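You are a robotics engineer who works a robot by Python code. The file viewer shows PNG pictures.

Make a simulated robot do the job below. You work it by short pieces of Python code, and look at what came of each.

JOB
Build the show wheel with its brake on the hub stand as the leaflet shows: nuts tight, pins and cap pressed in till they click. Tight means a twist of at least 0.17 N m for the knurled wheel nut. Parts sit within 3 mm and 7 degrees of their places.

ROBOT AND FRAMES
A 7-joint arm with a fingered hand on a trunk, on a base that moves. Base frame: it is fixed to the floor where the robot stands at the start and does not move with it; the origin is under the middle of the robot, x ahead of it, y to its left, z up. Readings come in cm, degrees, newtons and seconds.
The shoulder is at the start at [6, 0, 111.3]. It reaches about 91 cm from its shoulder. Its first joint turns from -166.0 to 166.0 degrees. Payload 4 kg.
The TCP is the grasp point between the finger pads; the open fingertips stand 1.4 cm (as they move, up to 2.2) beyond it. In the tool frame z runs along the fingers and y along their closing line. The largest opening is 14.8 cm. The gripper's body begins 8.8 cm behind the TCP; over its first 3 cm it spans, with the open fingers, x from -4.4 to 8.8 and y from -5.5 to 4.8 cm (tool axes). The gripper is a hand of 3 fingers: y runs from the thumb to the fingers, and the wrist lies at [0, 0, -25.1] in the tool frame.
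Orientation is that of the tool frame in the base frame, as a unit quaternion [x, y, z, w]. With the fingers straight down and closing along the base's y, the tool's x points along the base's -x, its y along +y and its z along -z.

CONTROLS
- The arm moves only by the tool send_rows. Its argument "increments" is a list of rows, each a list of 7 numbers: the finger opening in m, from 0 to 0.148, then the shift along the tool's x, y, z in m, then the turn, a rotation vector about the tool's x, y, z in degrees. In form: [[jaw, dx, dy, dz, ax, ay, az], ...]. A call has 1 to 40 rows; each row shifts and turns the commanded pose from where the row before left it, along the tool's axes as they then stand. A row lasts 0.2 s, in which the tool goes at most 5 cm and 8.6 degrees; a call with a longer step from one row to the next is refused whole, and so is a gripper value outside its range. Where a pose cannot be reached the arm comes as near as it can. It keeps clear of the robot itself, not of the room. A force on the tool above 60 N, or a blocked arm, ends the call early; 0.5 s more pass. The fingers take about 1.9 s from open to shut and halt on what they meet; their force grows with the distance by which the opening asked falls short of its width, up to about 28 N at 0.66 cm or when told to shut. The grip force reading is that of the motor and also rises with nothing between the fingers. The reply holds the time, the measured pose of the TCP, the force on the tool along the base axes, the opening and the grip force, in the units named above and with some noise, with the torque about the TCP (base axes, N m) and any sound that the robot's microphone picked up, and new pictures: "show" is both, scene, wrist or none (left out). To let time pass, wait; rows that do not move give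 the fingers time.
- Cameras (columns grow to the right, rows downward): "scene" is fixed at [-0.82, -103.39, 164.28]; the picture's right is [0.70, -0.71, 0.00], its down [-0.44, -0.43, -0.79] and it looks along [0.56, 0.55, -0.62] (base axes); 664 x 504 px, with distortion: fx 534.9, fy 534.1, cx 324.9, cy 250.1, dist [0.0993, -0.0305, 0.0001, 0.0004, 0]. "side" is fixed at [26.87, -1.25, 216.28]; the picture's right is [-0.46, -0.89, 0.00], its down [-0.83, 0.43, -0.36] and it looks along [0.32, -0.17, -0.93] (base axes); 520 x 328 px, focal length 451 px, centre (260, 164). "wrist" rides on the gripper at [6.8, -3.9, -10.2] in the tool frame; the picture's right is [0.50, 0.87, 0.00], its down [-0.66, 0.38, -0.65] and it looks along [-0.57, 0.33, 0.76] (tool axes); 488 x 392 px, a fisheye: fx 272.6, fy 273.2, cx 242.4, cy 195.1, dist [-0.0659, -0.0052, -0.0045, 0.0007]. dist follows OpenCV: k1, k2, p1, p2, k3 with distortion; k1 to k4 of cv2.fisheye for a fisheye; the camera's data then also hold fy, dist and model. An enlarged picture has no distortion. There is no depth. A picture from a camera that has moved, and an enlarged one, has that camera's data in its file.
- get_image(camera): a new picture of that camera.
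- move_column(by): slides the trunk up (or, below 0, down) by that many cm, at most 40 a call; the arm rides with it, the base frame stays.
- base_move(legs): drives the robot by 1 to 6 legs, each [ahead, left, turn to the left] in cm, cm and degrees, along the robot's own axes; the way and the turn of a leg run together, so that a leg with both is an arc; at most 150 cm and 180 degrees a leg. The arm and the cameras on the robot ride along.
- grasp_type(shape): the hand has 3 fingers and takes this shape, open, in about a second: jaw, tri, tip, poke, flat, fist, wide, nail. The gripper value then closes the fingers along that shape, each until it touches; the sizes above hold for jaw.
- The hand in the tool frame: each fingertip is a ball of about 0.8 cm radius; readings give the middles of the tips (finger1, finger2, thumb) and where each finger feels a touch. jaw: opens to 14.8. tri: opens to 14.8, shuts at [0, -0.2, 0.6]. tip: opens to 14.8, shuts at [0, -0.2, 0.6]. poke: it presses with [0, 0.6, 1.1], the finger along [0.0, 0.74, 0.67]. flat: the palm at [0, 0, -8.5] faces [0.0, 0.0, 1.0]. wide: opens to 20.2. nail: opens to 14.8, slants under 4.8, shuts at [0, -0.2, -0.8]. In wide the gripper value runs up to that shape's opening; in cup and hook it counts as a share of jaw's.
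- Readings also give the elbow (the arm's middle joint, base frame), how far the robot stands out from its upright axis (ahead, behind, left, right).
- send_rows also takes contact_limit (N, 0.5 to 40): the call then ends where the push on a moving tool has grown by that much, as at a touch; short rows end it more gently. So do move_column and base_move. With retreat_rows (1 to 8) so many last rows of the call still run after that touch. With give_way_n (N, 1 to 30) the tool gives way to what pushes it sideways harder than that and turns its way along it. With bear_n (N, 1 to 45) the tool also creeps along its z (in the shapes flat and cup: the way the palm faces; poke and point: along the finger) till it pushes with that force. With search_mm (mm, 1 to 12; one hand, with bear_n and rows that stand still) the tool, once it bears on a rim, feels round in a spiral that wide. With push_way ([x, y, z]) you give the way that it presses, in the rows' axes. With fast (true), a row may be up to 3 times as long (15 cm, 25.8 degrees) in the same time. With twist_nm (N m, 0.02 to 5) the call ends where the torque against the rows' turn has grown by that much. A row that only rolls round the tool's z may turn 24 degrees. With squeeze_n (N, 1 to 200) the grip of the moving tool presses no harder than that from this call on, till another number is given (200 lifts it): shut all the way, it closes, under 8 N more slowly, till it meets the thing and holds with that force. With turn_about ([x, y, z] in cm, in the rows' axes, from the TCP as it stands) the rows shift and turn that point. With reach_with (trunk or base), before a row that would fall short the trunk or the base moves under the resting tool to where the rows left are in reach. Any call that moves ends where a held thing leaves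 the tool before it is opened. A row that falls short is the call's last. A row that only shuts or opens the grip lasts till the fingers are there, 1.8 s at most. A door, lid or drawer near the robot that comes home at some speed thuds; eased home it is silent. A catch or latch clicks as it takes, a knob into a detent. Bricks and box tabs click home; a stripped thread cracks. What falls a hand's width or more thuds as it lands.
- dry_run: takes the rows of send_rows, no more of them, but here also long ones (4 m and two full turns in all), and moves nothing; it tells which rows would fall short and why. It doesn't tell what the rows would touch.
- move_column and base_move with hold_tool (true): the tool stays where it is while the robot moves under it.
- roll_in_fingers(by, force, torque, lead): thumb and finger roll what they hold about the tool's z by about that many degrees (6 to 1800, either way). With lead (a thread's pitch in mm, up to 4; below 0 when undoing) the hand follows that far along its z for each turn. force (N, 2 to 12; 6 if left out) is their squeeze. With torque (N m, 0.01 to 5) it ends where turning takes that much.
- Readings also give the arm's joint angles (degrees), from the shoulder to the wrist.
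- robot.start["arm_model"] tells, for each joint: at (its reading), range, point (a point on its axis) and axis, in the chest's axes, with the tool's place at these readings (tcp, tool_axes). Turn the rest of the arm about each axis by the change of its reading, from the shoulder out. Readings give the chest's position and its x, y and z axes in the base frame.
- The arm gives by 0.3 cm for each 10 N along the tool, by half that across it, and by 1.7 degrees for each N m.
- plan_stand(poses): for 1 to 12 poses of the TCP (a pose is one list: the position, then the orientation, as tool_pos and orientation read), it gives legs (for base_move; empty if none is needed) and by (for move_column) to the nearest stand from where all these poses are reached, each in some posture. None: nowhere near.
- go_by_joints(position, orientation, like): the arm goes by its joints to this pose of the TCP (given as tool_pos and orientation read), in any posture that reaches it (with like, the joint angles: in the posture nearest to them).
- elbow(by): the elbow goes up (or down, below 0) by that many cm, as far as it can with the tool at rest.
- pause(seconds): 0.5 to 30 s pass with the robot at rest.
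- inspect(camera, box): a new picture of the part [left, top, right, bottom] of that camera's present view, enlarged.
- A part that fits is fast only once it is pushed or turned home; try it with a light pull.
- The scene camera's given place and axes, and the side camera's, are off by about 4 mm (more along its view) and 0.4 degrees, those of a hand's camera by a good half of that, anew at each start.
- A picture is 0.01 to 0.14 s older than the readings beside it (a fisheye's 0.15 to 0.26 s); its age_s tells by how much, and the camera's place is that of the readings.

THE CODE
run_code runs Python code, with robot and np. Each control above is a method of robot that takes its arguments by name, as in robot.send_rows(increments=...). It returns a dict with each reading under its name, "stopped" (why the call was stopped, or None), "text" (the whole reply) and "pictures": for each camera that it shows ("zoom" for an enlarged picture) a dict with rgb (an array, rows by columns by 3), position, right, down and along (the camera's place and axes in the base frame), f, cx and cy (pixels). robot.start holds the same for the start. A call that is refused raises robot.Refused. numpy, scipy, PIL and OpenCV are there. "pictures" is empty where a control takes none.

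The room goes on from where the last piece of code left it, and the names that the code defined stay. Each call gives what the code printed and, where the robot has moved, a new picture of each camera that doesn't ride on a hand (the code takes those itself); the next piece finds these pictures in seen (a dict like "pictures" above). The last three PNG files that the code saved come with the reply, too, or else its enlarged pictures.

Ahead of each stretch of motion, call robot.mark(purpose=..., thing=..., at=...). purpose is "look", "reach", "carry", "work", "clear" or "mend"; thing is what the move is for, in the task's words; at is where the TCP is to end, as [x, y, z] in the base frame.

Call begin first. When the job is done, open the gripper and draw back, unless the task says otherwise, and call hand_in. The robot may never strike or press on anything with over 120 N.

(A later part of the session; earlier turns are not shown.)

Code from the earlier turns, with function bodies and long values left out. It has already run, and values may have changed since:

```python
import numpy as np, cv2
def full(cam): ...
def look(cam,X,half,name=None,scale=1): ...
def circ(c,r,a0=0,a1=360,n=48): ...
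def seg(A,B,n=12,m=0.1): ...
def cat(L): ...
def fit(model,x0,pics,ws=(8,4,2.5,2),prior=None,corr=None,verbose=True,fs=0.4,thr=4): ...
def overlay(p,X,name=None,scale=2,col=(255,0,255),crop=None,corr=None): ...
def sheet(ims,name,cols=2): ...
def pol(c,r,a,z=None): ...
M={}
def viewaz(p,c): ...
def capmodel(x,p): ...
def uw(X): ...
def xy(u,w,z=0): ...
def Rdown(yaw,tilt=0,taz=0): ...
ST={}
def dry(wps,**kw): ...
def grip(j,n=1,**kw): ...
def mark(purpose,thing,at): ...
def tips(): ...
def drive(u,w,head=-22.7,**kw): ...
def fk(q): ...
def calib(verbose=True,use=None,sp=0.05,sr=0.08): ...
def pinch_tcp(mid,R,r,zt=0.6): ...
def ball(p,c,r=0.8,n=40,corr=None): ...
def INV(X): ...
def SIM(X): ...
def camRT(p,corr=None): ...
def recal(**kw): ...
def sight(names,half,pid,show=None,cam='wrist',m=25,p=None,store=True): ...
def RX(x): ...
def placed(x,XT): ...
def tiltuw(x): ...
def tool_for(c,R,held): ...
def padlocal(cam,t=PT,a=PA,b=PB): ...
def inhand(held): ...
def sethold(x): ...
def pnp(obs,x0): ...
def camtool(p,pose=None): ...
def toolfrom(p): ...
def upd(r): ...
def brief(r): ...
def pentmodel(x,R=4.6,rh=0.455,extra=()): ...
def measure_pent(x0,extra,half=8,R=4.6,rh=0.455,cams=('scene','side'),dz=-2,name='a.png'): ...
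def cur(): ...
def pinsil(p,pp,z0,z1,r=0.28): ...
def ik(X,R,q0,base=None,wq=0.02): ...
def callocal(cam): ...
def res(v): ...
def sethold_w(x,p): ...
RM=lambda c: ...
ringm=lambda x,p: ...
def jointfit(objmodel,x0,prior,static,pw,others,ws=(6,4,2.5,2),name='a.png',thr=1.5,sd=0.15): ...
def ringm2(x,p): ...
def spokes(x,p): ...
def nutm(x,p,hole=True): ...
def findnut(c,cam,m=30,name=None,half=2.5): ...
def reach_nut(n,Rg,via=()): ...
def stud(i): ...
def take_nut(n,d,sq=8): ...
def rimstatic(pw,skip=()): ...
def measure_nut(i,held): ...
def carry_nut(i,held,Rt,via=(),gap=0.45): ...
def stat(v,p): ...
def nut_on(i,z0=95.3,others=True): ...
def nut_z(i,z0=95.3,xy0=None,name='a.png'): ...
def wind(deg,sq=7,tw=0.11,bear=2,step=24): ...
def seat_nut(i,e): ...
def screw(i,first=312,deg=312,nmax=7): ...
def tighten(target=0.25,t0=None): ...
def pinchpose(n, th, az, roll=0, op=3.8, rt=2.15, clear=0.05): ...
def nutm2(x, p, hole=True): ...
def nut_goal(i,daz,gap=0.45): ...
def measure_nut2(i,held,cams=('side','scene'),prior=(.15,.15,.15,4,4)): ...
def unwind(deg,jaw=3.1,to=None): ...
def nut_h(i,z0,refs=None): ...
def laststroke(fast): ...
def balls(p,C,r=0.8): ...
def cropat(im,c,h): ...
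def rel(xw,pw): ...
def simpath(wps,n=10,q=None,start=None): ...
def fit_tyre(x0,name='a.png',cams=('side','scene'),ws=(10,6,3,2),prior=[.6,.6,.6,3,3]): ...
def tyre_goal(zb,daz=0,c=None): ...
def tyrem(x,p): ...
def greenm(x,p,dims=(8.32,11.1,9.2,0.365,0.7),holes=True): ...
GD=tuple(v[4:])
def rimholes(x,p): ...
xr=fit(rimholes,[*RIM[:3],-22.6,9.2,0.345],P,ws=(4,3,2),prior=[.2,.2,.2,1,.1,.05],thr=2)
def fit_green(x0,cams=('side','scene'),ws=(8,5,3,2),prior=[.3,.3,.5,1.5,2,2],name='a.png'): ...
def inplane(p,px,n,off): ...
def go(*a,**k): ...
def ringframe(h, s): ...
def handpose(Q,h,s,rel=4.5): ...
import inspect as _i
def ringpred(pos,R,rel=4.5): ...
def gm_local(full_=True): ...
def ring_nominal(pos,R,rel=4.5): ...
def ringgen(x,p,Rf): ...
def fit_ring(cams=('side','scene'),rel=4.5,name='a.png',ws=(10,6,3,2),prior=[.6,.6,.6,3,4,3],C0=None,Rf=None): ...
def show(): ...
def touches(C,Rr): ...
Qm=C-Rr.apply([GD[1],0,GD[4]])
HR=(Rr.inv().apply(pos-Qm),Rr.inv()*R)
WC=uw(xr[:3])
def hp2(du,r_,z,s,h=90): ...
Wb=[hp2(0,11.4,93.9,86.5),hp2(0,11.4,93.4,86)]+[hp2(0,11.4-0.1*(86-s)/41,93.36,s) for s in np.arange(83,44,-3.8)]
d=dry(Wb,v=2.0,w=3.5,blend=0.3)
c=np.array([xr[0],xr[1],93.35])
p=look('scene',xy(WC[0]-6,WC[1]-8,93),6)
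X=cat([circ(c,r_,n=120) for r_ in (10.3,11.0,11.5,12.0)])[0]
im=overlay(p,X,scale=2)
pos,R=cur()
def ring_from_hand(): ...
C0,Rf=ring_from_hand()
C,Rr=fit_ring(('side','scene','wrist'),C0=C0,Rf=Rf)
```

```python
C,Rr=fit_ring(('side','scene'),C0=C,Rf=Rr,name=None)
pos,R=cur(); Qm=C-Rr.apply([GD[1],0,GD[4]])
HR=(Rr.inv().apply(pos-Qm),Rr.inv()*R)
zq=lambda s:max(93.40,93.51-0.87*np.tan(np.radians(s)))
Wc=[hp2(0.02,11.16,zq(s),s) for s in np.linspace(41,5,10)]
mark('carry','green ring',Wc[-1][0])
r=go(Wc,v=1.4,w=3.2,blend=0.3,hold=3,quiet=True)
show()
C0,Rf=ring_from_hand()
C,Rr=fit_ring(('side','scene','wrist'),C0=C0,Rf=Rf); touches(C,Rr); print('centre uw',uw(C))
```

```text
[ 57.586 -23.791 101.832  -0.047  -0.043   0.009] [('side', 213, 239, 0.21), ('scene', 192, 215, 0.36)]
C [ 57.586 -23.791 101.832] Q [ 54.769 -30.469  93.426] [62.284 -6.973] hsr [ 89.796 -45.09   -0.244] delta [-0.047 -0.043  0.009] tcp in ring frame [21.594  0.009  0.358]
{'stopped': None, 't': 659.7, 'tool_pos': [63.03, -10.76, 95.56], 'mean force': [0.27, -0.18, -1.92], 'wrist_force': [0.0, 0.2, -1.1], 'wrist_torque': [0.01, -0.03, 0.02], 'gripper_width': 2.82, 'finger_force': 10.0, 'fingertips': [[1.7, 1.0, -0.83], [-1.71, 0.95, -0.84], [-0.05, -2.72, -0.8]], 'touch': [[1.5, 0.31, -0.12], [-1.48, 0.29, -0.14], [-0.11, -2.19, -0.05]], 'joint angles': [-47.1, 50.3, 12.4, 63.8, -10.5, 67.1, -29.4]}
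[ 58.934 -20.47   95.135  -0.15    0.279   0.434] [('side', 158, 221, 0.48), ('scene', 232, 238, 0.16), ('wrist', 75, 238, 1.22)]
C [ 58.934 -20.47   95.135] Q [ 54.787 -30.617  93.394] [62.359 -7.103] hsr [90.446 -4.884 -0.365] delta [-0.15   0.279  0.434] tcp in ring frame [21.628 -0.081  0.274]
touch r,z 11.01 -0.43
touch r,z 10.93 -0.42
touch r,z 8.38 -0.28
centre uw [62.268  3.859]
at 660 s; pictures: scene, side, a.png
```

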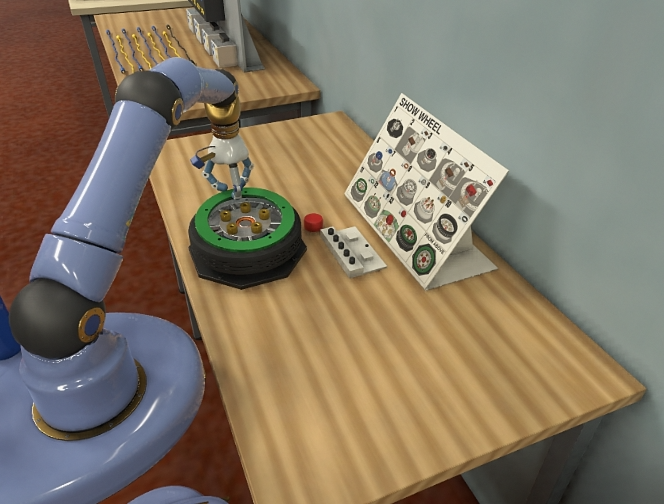

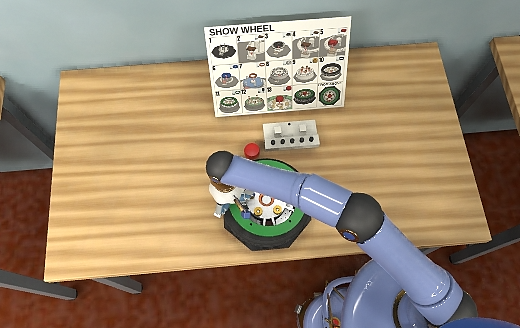

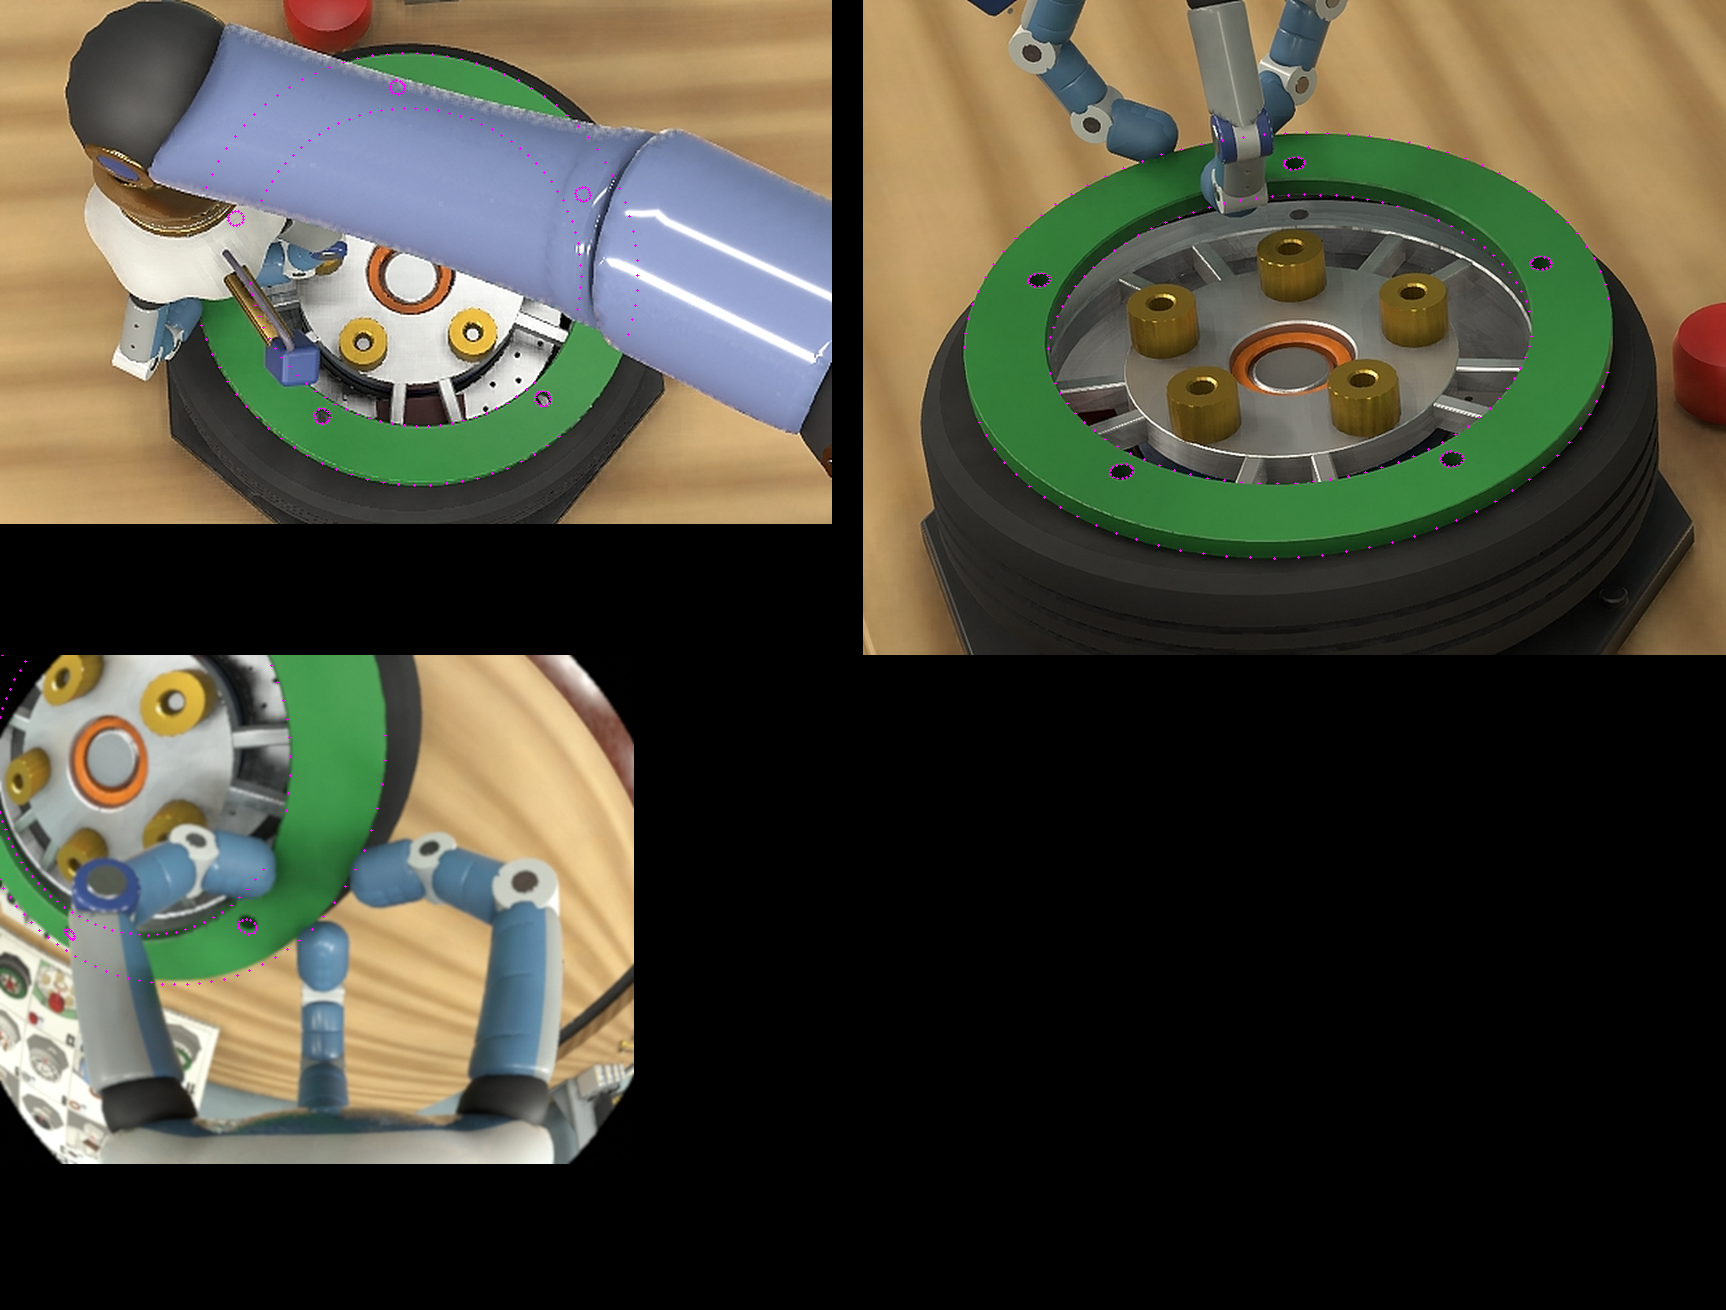

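```python
C,Rr=fit_ring(('side','scene'),C0=C,Rf=Rr,name=None)
pos,R=cur(); Qm=C-Rr.apply([GD[1],0,GD[4]])
HR=(Rr.inv().apply(pos-Qm),Rr.inv()*R)
Wd=[hp2(0.0,11.1,zq(3),3),hp2(0.0,11.07,zq(1),1),hp2(0.0,11.07,93.5,0.15)]
mark('carry','green ring',Wd[-1][0])
r=go(Wd,v=0.45,w=1.2,blend=0.1,hold=3,quiet=True)
show()
C0,Rf=ring_from_hand()
C,Rr=fit_ring(('side','scene'),C0=C0,Rf=Rf); touches(C,Rr); print('centre uw',uw(C),'target',WC)
```

```text
[ 58.932 -20.47   95.137  -0.012   0.     -0.007] [('side', 158, 220, 0.44), ('scene', 233, 238, 0.16)]
C [ 58.932 -20.47   95.137] Q [ 54.784 -30.618  93.396] [62.356 -7.104] hsr [90.439 -4.884 -0.377] delta [-0.012  0.    -0.007] tcp in ring frame [21.629 -0.081  0.271]
{'stopped': None, 't': 661.8, 'tool_pos': [63.26, -10.46, 94.0], 'mean force': [-0.5, -0.35, -2.27], 'wrist_force': [-0.4, 0.2, -2.6], 'wrist_torque': [0.0, -0.01, -0.01], 'gripper_width': 2.82, 'finger_force': 9.7, 'fingertips': [[1.7, 1.0, -0.83], [-1.71, 0.95, -0.84], [-0.05, -2.72, -0.8]], 'touch': [[1.47, 0.33, -0.1], [-1.38, 0.26, -0.17], [-0.04, -2.18, -0.01]], 'joint angles': [-49.6, 56.0, 11.0, 55.8, -11.9, 73.7, -28.2]}
[ 59.048 -20.215  94.37   -0.204  -0.341   0.193] [('side', 175, 218, 0.23), ('scene', 237, 239, 0.2)]
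C [ 59.048 -20.215  94.37 ] Q [ 54.778 -30.422  93.487] [62.275 -6.927] hsr [90.007 -0.421  0.072] delta [-0.204 -0.341  0.193] tcp in ring frame [21.694 -0.147  0.37 ]
touch r,z 11.09 -0.35
touch r,z 10.96 -0.3
touch r,z 8.46 -0.21
centre uw [62.275  4.138] target [62.247  4.162]
at 662 s; pictures: scene, side, a.png
```

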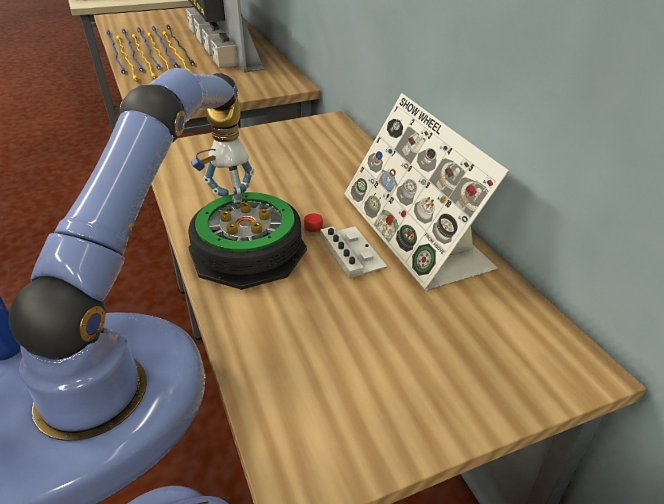

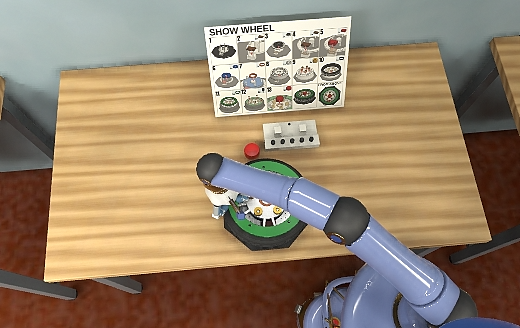

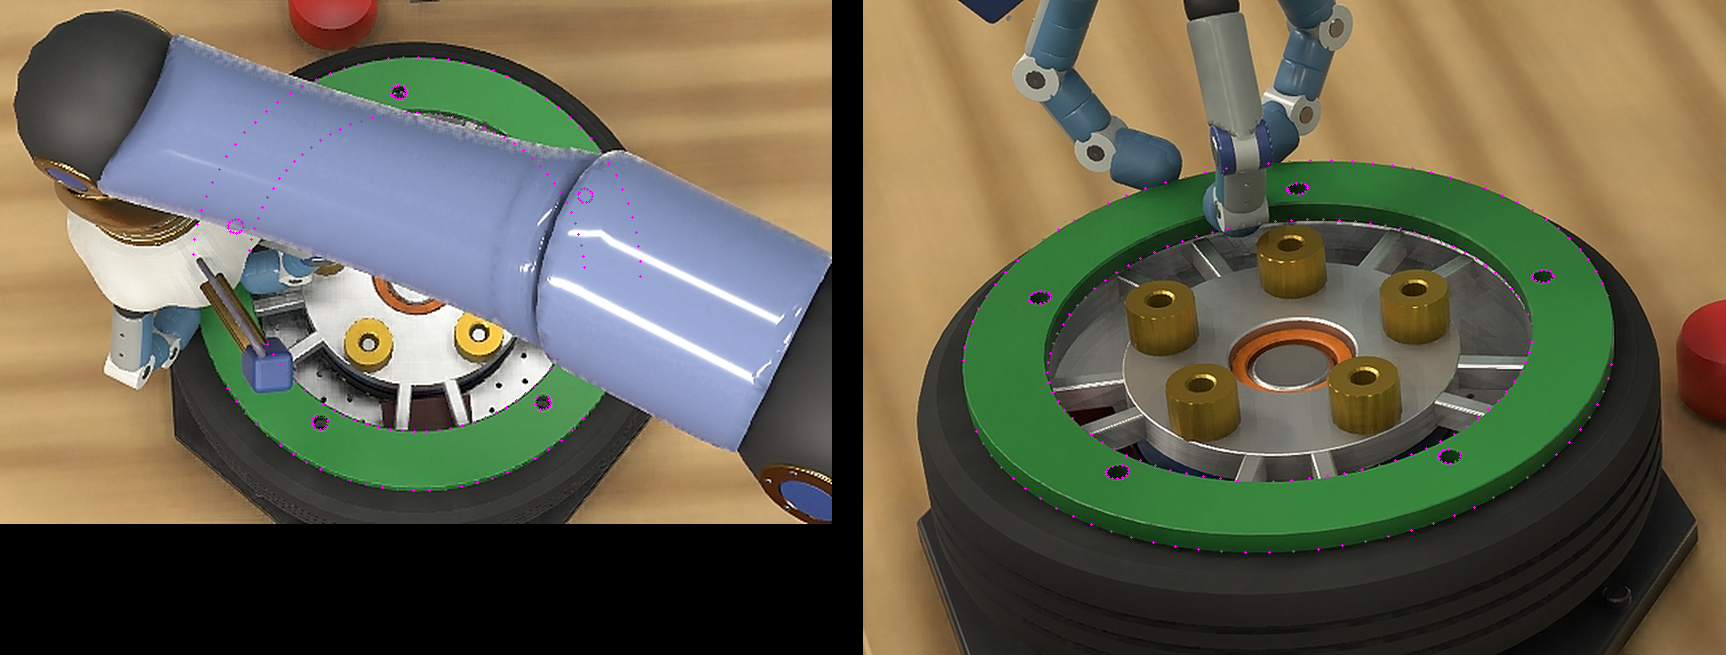

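```python
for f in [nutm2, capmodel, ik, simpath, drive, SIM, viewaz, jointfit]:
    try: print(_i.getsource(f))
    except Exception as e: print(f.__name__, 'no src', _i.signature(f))
print(M.keys()); print({k:np.round(v,2) for k,v in M.items() if 'pin' in k or 'cap' in k})
p1=look('scene',xy(81.7,-3,87.5),9); p2=look('side',xy(81.7,-3,87.5),9)
sheet([overlay(p1,np.zeros((0,3))+0,scale=1.4) if False else overlay(p1,np.array([xy(81.7,0.2,88.6)]),scale=1.4),overlay(p2,np.array([xy(81.7,0.2,88.6)]),scale=1.8)],'a.png',2)
p3=look('scene',xy(95,5,90),6,name='b.png',scale=2)
```

```text
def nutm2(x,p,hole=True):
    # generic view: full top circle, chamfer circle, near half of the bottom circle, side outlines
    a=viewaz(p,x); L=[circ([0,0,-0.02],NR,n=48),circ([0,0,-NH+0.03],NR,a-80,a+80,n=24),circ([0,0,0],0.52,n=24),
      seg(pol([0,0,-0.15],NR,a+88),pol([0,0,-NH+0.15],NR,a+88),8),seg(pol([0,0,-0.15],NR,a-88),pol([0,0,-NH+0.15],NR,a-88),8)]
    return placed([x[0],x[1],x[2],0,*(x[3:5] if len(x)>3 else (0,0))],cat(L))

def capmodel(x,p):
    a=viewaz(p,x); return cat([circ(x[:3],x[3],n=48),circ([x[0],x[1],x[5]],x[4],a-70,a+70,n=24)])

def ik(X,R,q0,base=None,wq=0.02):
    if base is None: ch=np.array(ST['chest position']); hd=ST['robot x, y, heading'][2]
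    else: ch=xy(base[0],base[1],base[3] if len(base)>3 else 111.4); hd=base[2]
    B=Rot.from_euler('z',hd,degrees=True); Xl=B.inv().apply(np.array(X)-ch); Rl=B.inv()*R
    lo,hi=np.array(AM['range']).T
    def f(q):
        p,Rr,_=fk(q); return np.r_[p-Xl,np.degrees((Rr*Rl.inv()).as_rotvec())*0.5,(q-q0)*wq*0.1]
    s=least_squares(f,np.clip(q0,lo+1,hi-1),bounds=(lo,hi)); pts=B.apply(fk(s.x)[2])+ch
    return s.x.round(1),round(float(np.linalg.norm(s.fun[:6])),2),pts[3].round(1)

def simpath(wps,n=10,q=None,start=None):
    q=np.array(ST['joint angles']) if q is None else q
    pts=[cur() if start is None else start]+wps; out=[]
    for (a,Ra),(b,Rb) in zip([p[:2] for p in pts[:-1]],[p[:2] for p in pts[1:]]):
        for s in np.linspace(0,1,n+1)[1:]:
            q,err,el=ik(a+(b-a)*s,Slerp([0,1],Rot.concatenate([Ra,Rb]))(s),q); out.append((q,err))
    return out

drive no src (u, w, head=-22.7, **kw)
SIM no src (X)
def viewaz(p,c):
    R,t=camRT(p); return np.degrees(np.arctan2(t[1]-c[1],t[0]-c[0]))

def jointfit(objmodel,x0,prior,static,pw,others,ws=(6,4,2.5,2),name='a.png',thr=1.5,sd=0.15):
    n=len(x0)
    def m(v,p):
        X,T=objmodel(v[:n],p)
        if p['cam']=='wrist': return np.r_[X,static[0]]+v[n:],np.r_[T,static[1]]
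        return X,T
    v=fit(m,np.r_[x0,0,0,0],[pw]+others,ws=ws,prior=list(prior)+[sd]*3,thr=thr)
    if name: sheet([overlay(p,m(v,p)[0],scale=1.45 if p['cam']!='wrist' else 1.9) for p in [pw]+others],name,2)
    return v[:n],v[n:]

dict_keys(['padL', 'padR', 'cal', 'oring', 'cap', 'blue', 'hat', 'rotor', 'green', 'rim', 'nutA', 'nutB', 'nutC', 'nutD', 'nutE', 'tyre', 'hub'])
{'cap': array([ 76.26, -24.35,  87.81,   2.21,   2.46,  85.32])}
at 662 s; pictures: a.png, b.png
```

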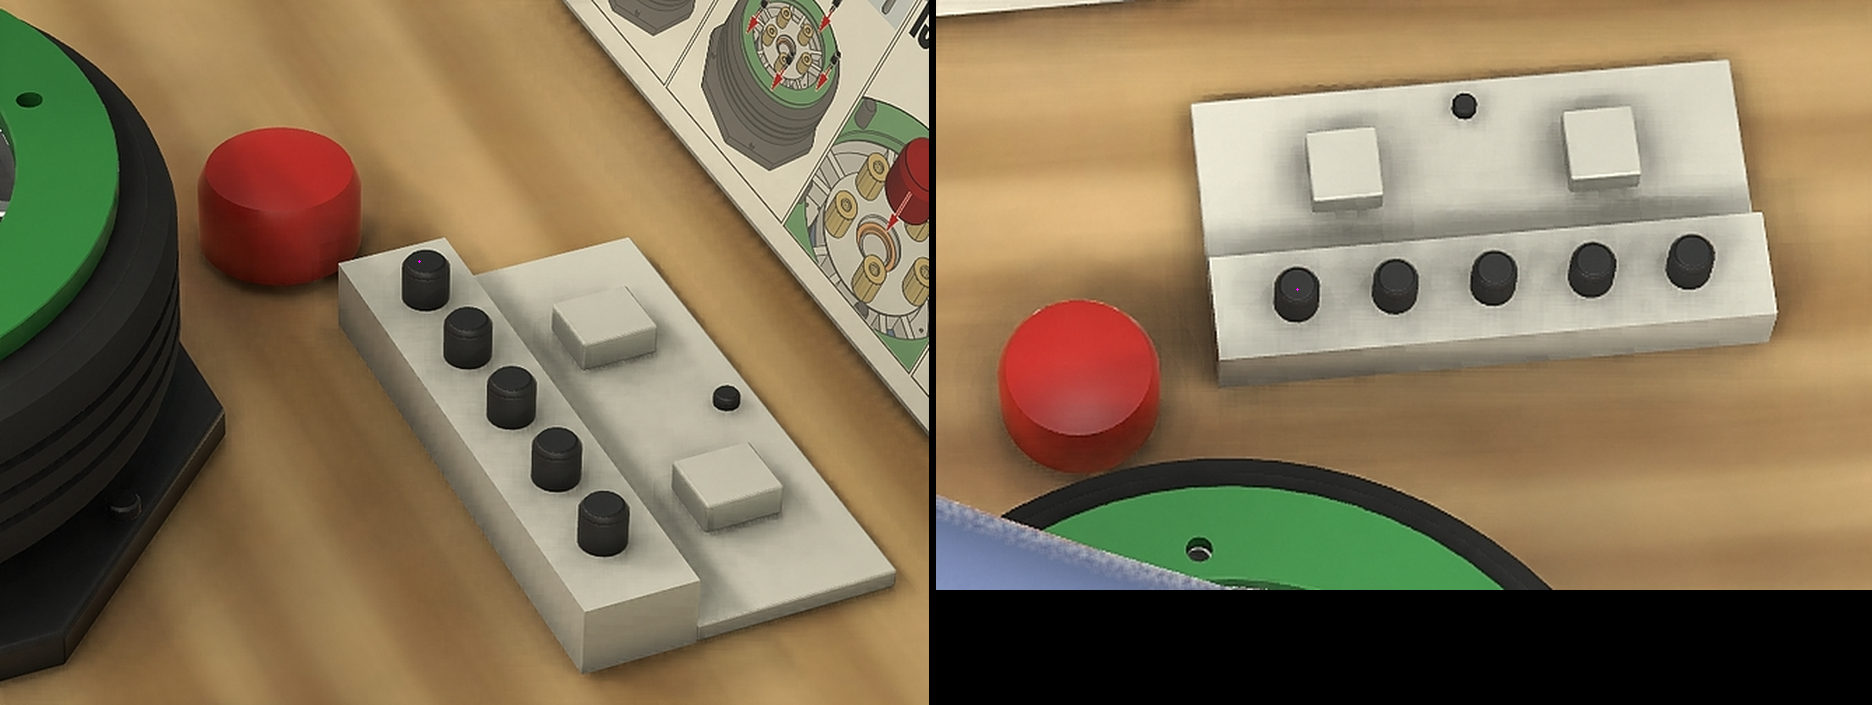

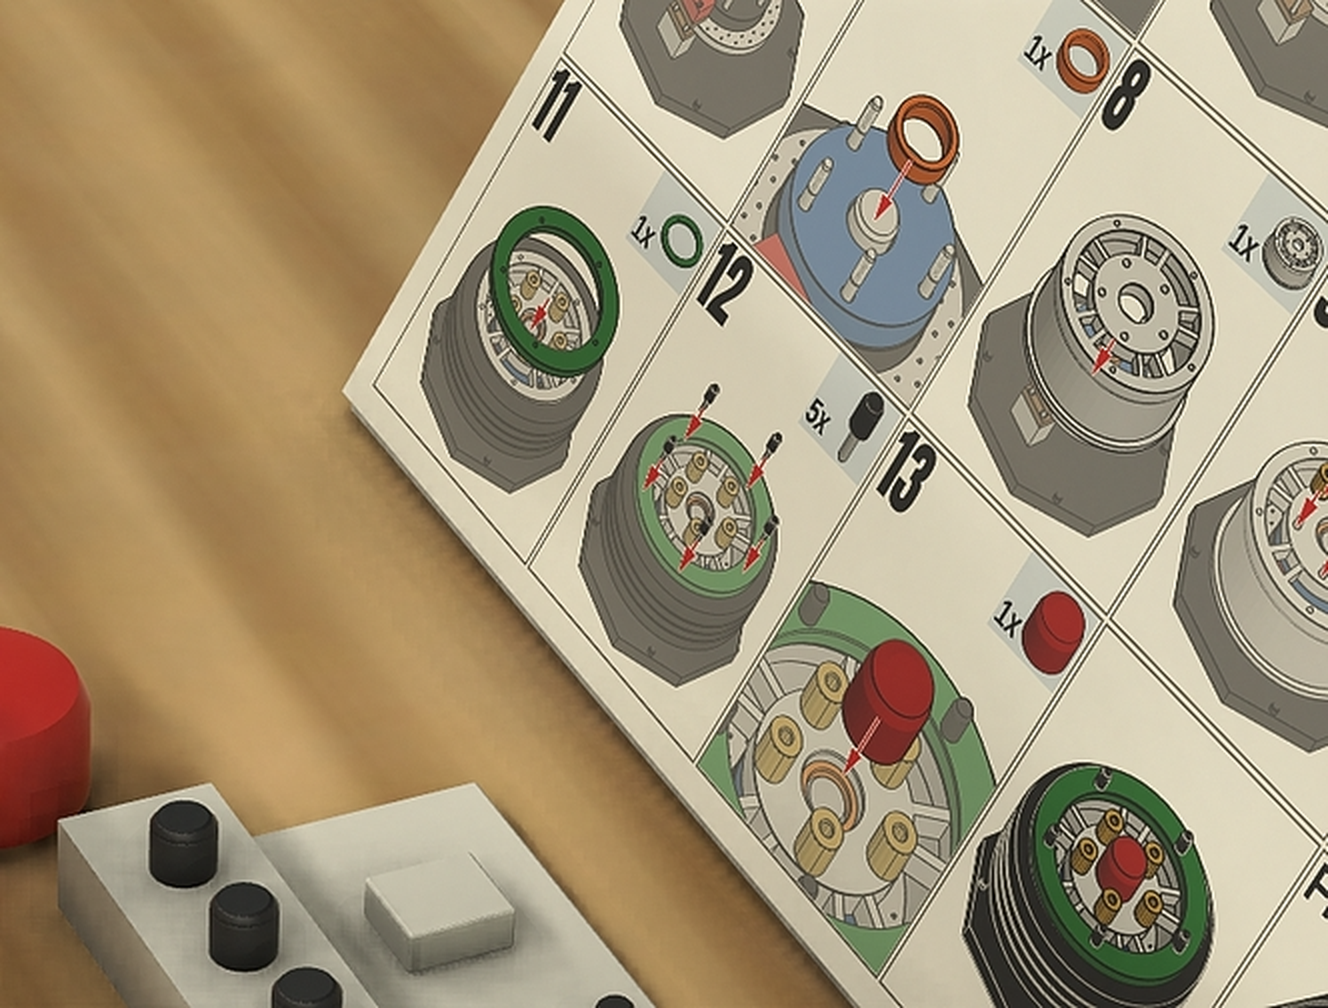

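```python
def pinhead(x,p,r_=0.65,h=1.3):
    a=viewaz(p,x); rt=r_-0.12
    L=[circ([0,0,0],rt,a+110,a+250,n=14),circ([0,0,-h+0.03],r_,a-80,a+80,n=20),
      seg(pol([0,0,-0.25],r_,a+88),pol([0,0,-h+0.15],r_,a+88),8),seg(pol([0,0,-0.25],r_,a-88),pol([0,0,-h+0.15],r_,a-88),8)]
    return placed([x[0],x[1],x[2],0,0,0],cat(L))
P=[look('scene',xy(81.7,-5.8,88),5.5),look('side',xy(81.7,-5.8,88),8)]
def allpins(v,p): return cat([pinhead([v[2*i],v[2*i+1],v[10]],p,v[11],v[12]) for i in range(5)])
v0=np.r_[np.ravel([xy(81.62+0.07*i,0.2-3.02*i,88.6)[:2] for i in range(5)]),88.6,0.65,1.3]
v=fit(allpins,v0,P,ws=(8,5,3,2),prior=[.3]*10+[.3,.1,.2],thr=2)
PINS=[np.array([v[2*i],v[2*i+1],v[10]]) for i in range(5)]; PR,PH=v[11],v[12]
print([np.round(uw(q),2) for q in PINS],v[10:])
sheet([overlay(p,allpins(v,p)[0],scale=1.4 if p['cam']=='scene' else 1.8) for p in P],'a.png',2)
CAP=SIM(M['cap'][:3]); print(CAP,uw(CAP))
HOLES=[pol([xr[0],xr[1],94.31],xr[4],xr[3]+72*k) for k in range(5)]
q=np.array(ST['joint angles'])
for name,X in [('p%d'%i,PINS[i]-[0,0,1.1]) for i in range(5)]+[('cap',CAP-[0,0,1.5]),('cap up',CAP+[0,0,10])]+[('h%d'%k,HOLES[k]) for k in range(5)]:
    print(name,ik(X,Rdown(-85),np.array([-30,60,10,50,-10,70,30.])))
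```

```text
[ 75.625 -31.415  74.469 -34.187  73.313 -36.958  72.156 -39.731  71.002 -42.502  88.575   0.69    1.295] [('scene', 250, 250, 0.08), ('side', 250, 250, 0.08)]
[array([81.89,  0.2 ]), array([81.89, -2.8 ]), array([81.9, -5.8]), array([81.9 , -8.81]), array([ 81.9 , -11.81])] [88.575  0.69   1.295]
[ 76.542 -24.452  87.948] [80.049  6.98 ]
p0 (array([-26.4,  68.2,  13.1,  43.6, -13. ,  69.2,   8.4]), 0.0, array([ 44.8, -37.9, 120.7]))
p1 (array([-23. ,  64.1,  13.6,  52.2, -13.5,  65. ,   7.2]), 0.0, array([ 44.2, -39.9, 123. ]))
p2 (array([-19.7,  60.9,  13.9,  58.8, -13.8,  61.7,   5.6]), 0.0, array([ 43.5, -41.7, 124.7]))
p3 (array([-16.4,  58.4,  14.2,  64.1, -14.1,  59.1,   3.7]), 0.0, array([ 42.8, -43.3, 126.1]))
p4 (array([-13.2,  56.3,  14.4,  68.5, -14.3,  56.9,   1.6]), 0.0, array([ 42.1, -45. , 127.2]))
cap (array([-35. ,  80.3,  11.5,  20.1, -11.5,  79.9,  11.4]), 0.01, array([ 45.2, -32.9, 113.6]))
cap up (array([-35.7,  74. ,  11.8,  12.7, -11.4,  92.7,  10.7]), 0.65, array([ 44.7, -32.6, 117.3]))
h0 (array([-31.4,  49. ,  15.3,  69.7, -12.9,  63. ,  19.8]), 0.0, array([ 39.6, -35.8, 130.9]))
h1 (array([-42.6,  52.3,  15.1,  63.2, -13. ,  66. ,  29.7]), 0.0, array([ 39.1, -30.2, 129.3]))
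h2 (array([-44.7,  37.6,  17.4,  91.4, -13.2,  53. ,  39. ]), 0.0, array([ 33.5, -31.2, 136. ]))
h3 (array([-34. ,  25.6,  18. , 112.4, -11.1,  43.6,  30.8]), 0.0, array([ 29.5, -36.3, 140.3]))
h4 (array([-24.3,  32.7,  16.3, 100. , -11.6,  49. ,  18.3]), 0.0, array([ 33.4, -39.3, 137.9]))
at 662 s; pictures: a.png
```

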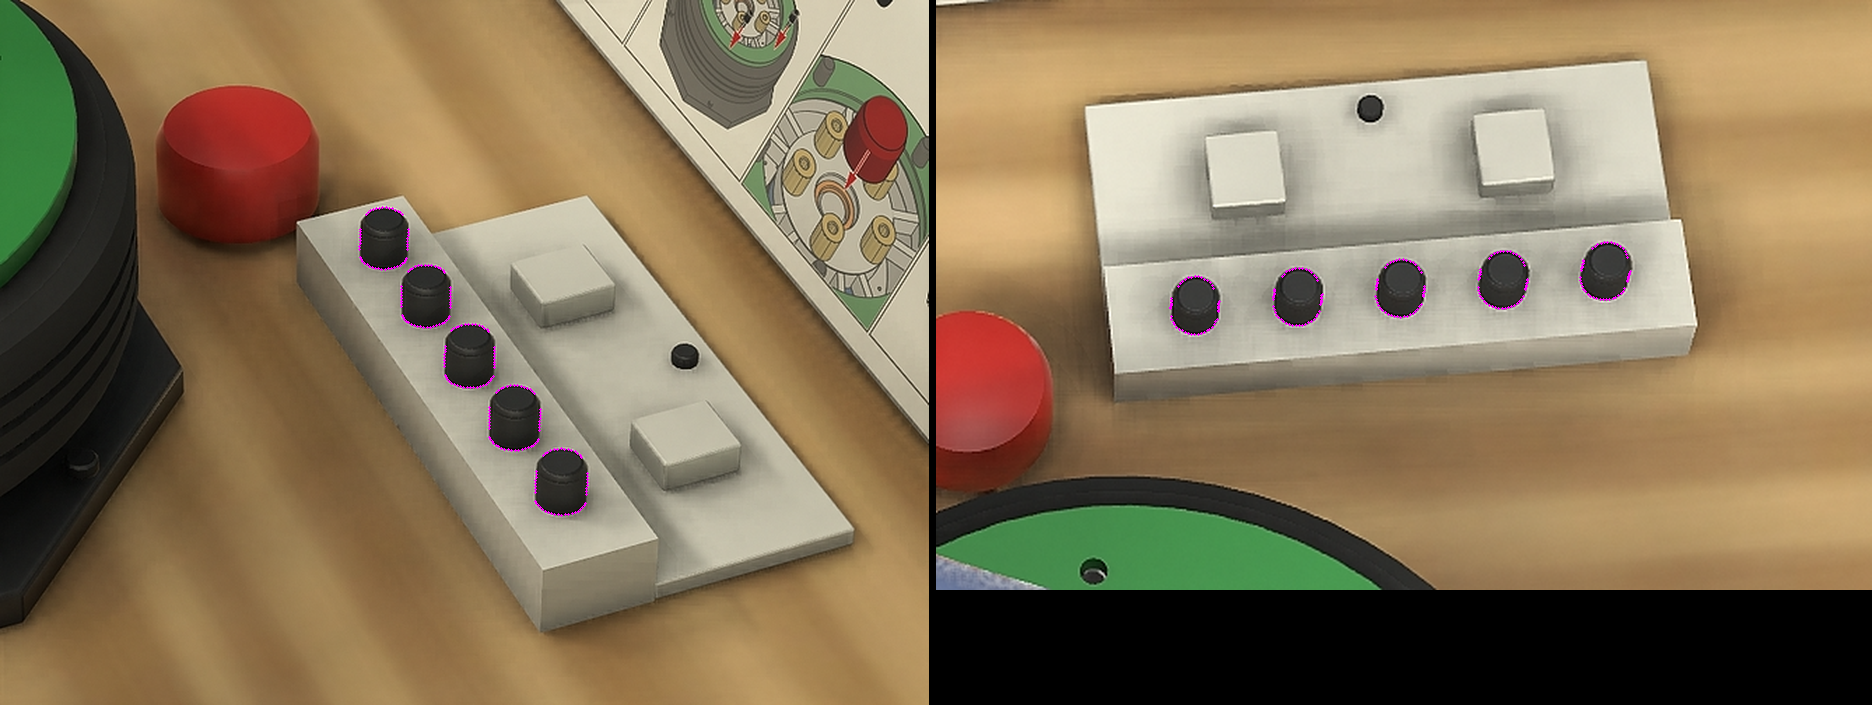

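```python
pos,R=cur()
mark('carry','green ring',pos-[0,0,0.2])
r=go([(pos+np.array([-0.02,0.03,-0.2]),R)],v=0.3,hold=1,quiet=True); print(ST['wrist_force'])
mark('clear','green ring',pos+[0,0,4])
r=grip(3.7,1,quiet=True); print(ST['gripper_width'],ST['touch'],ST['wrist_force'])
YP=-85
hov=PINS[0]+[0,0,0.8]
W=[(pos+[0,0,3.8],R,3.7),(np.r_[hov[:2]*0.75+pos[:2]*0.25,97.5],Rdown(YP+15),2.8),(hov+[0,0,3],Rdown(YP),2.6),(hov,Rdown(YP),2.6)]
mark('reach','pin 1',hov)
r=go(W,v=3.0,w=8,blend=1.5,hold=3,quiet=True); show()
xg=fit_green([xr[0],xr[1],94.31,xr[3],0,0]); print('ring off',xg-[xr[0],xr[1],94.31,xr[3],0,0])
```

```text
STOPPED: stopped in row 4: the held thing left the tool; the commanded pose is now the measured one
[0.2, 0.4, -1.0]
3.85 [None, None, [0.02, -2.29, -0.09]] [-0.3, -0.7, -0.1]
{'stopped': None, 't': 668.6, 'tool_pos': [75.63, -31.4, 89.22], 'mean force': [0.11, -0.12, -0.58], 'wrist_force': [0.2, 0.5, 0.5], 'wrist_torque': [-0.01, -0.03, -0.03], 'gripper_width': 2.69, 'finger_force': 0.0, 'fingertips': [[1.85, 1.11, -0.84], [-1.84, 1.06, -0.86], [-0.03, -2.2, -0.78]], 'joint angles': [-31.2, 66.0, 0.6, 43.6, -0.8, 70.3, 3.8]}
[ 58.995 -20.212  94.303 -22.019   0.002   0.037] [('side', 203, 210, 0.19), ('scene', 209, 210, 0.17)]
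ring off [-0.036 -0.031 -0.007  0.517  0.002  0.037]
at 669 s; pictures: scene, side, a.png
```

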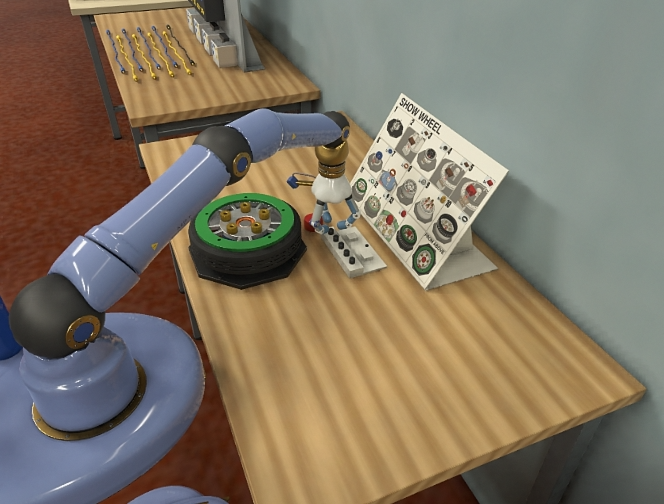

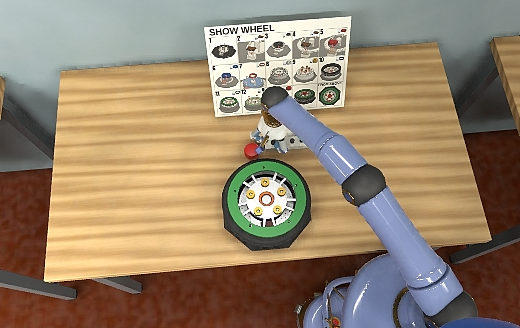

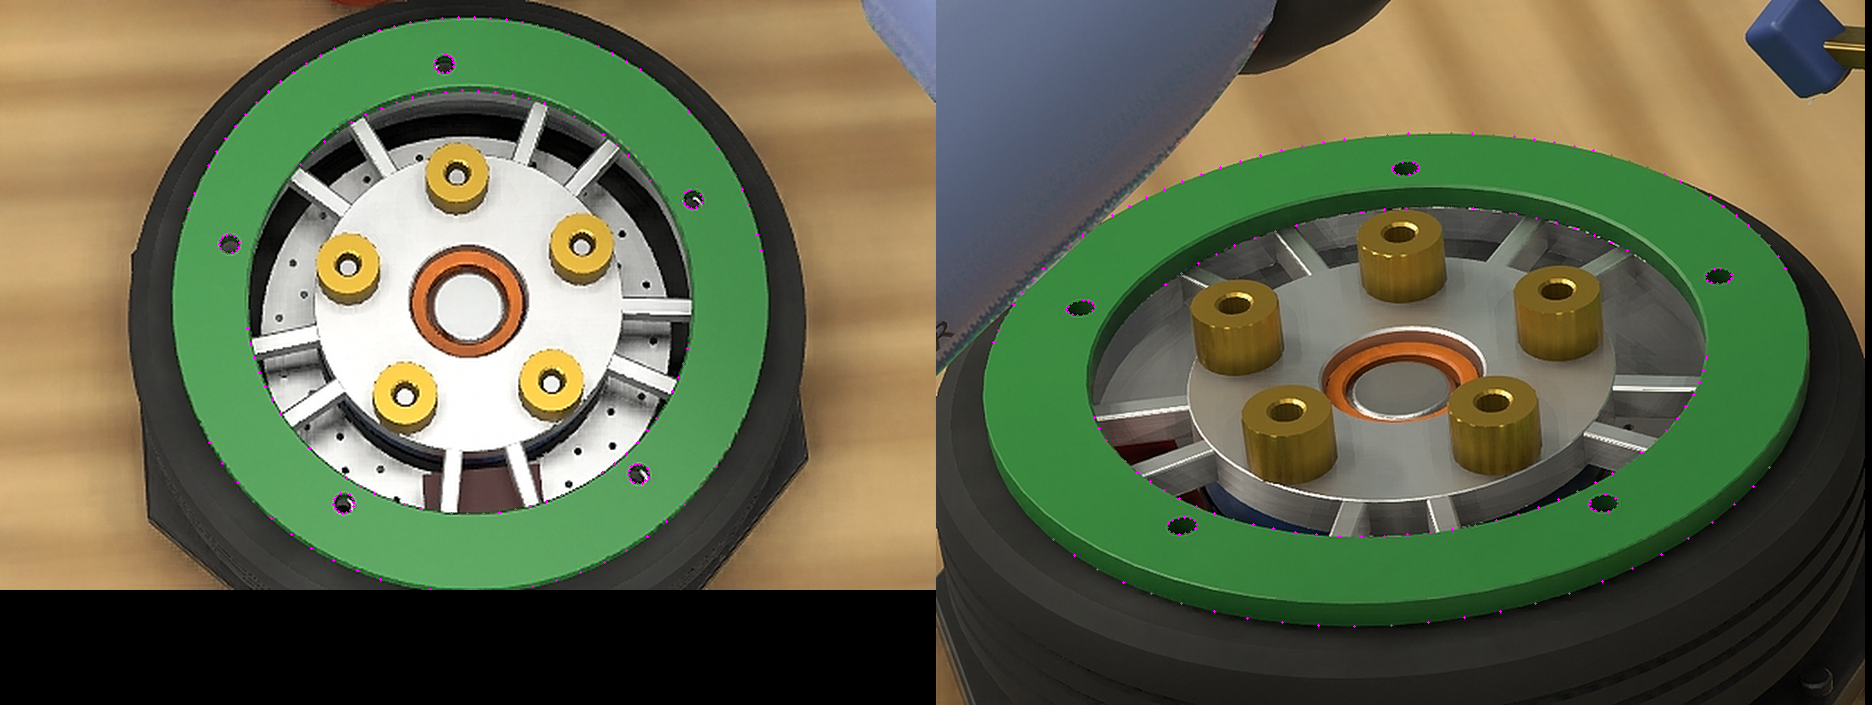

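```python
def gholes(xg): return [pol([xg[0],xg[1],94.31],9.207,xg[3]+72*k) for k in range(5)]
for k,(a,b) in enumerate(zip(gholes(xg),HOLES)): print(k,np.round(uw(b),2),np.round(a-b,3)[:2],round(np.linalg.norm(a-b),3))
pos,R=cur(); print('tcp',pos,'pin',PINS[0],'tilt',R.apply([0,0,1]))
pw=full('wrist')
def mw(v,p):
    X,Tn=cat([pinhead(PINS[i],p,PR,PH) for i in range(5)]); return X+v,Tn
vw=fit(mw,[0,0,0],[pw],ws=(6,4,2.5),prior=[.3,.3,.1],thr=2)
ps=look('scene',PINS[0]+[0,0,1],4.5)
sheet([overlay(pw,mw(vw,pw)[0],scale=1.9),overlay(ps,pinhead(PINS[0],ps,PR,PH)[0],scale=1.4)],'a.png',2)
print(tips())
```

```text
0 [71.45  4.19] [-0.005  0.047] 0.047
1 [65.07 12.93] [-0.1    0.023] 0.102
2 [54.78  9.55] [-0.106 -0.075] 0.13
3 [54.81 -1.27] [-0.015 -0.111] 0.112
4 [65.12 -4.59] [ 0.047 -0.036] 0.059
tcp [ 75.642 -31.409  89.237] pin [ 75.625 -31.415  88.575] tilt [ 0.001 -0.004 -1.   ]
[-0.041 -0.14  -0.033] [('wrist', 206, 250, 0.4)]
[[ 76.576 -29.461  90.07 ]
 [ 76.866 -33.14   90.106]
 [ 73.453 -31.638  90.016]]
at 669 s; pictures: a.png
```

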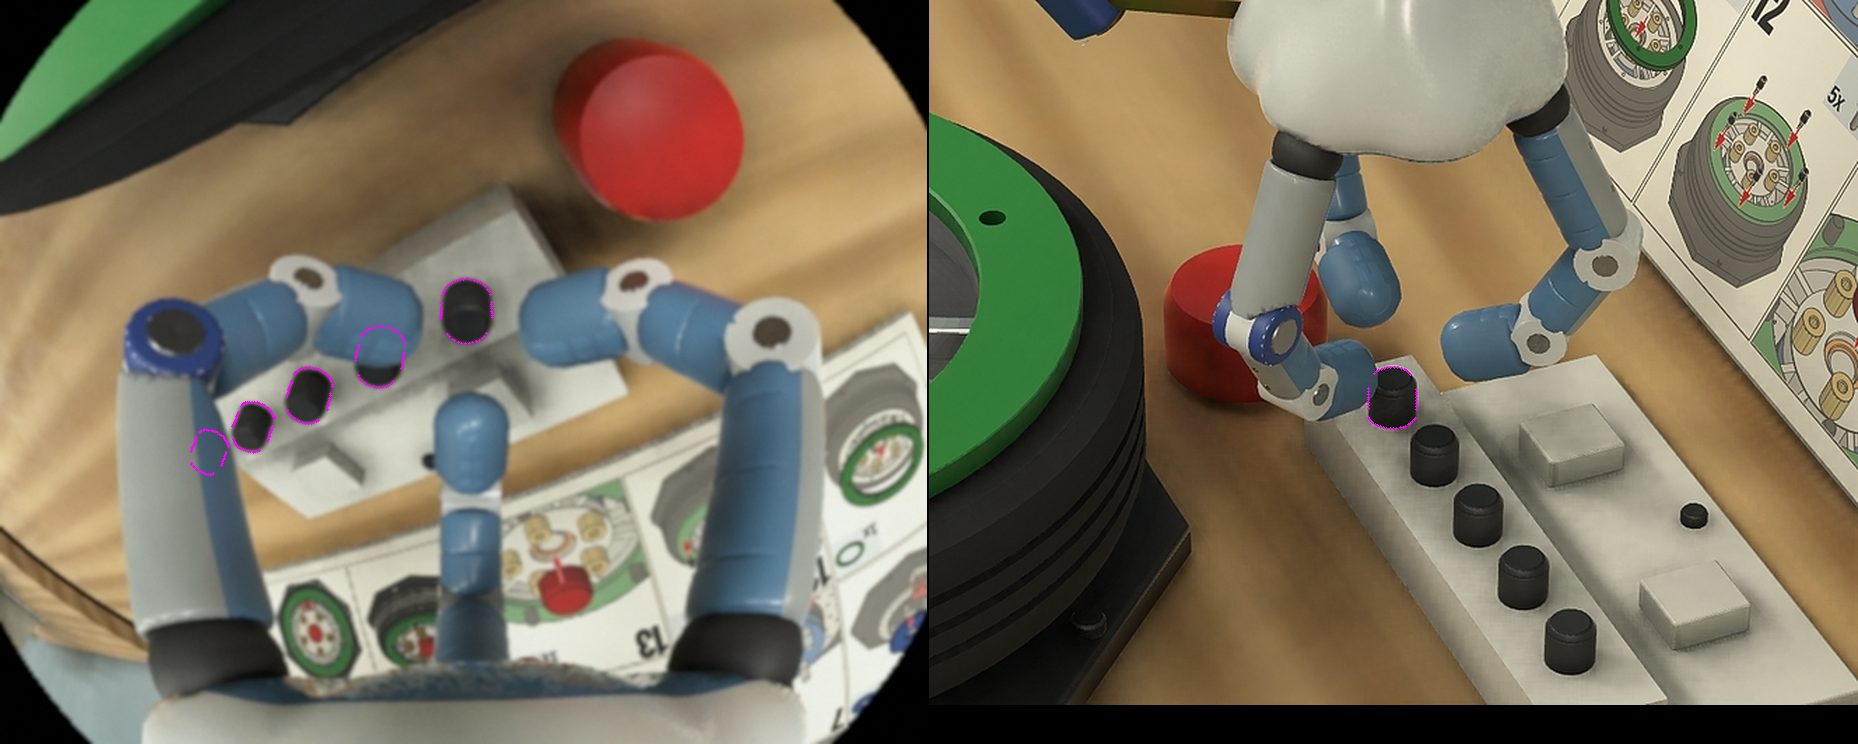

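```python
off=np.array([-0.03,-0.11,0])
gp=np.r_[PINS[0][:2],87.43]+off
mark('reach','pin 1',gp)
r=go([(gp,Rdown(YP),2.6)],v=1.0,hold=1,quiet=True); print(ST['tool_pos'],ST['wrist_force'],ST.get('touch'))
r=grip(0,3,quiet=True,squeeze_n=16); show()
pw=full('wrist'); ps=look('scene',PINS[0],4.5)
sheet([overlay(pw,mw(vw,pw)[0],scale=1.9),overlay(ps,pinhead(PINS[0],ps,PR,PH)[0],scale=1.4)],'a.png',2)
```

```text
[75.66, -31.47, 87.43] [-0.2, 0.3, -0.2] None
{'stopped': None, 't': 671.3, 'tool_pos': [75.66, -31.49, 87.42], 'mean force': [-0.01, -0.04, -0.03], 'wrist_force': [0.1, 0.4, -0.3], 'wrist_torque': [0.0, 0.02, -0.01], 'gripper_width': 1.11, 'finger_force': 11.0, 'fingertips': [[1.12, 0.65, -0.98], [-0.85, 0.4, -0.9], [0.02, -1.27, -0.89]], 'touch': [[0.73, 0.33, -0.72], [-0.41, 0.22, -0.63], [0.13, -0.83, -0.81]], 'joint angles': [-30.9, 67.3, 0.7, 44.0, -0.6, 68.7, 3.9]}
at 671 s; pictures: scene, side, a.png
```

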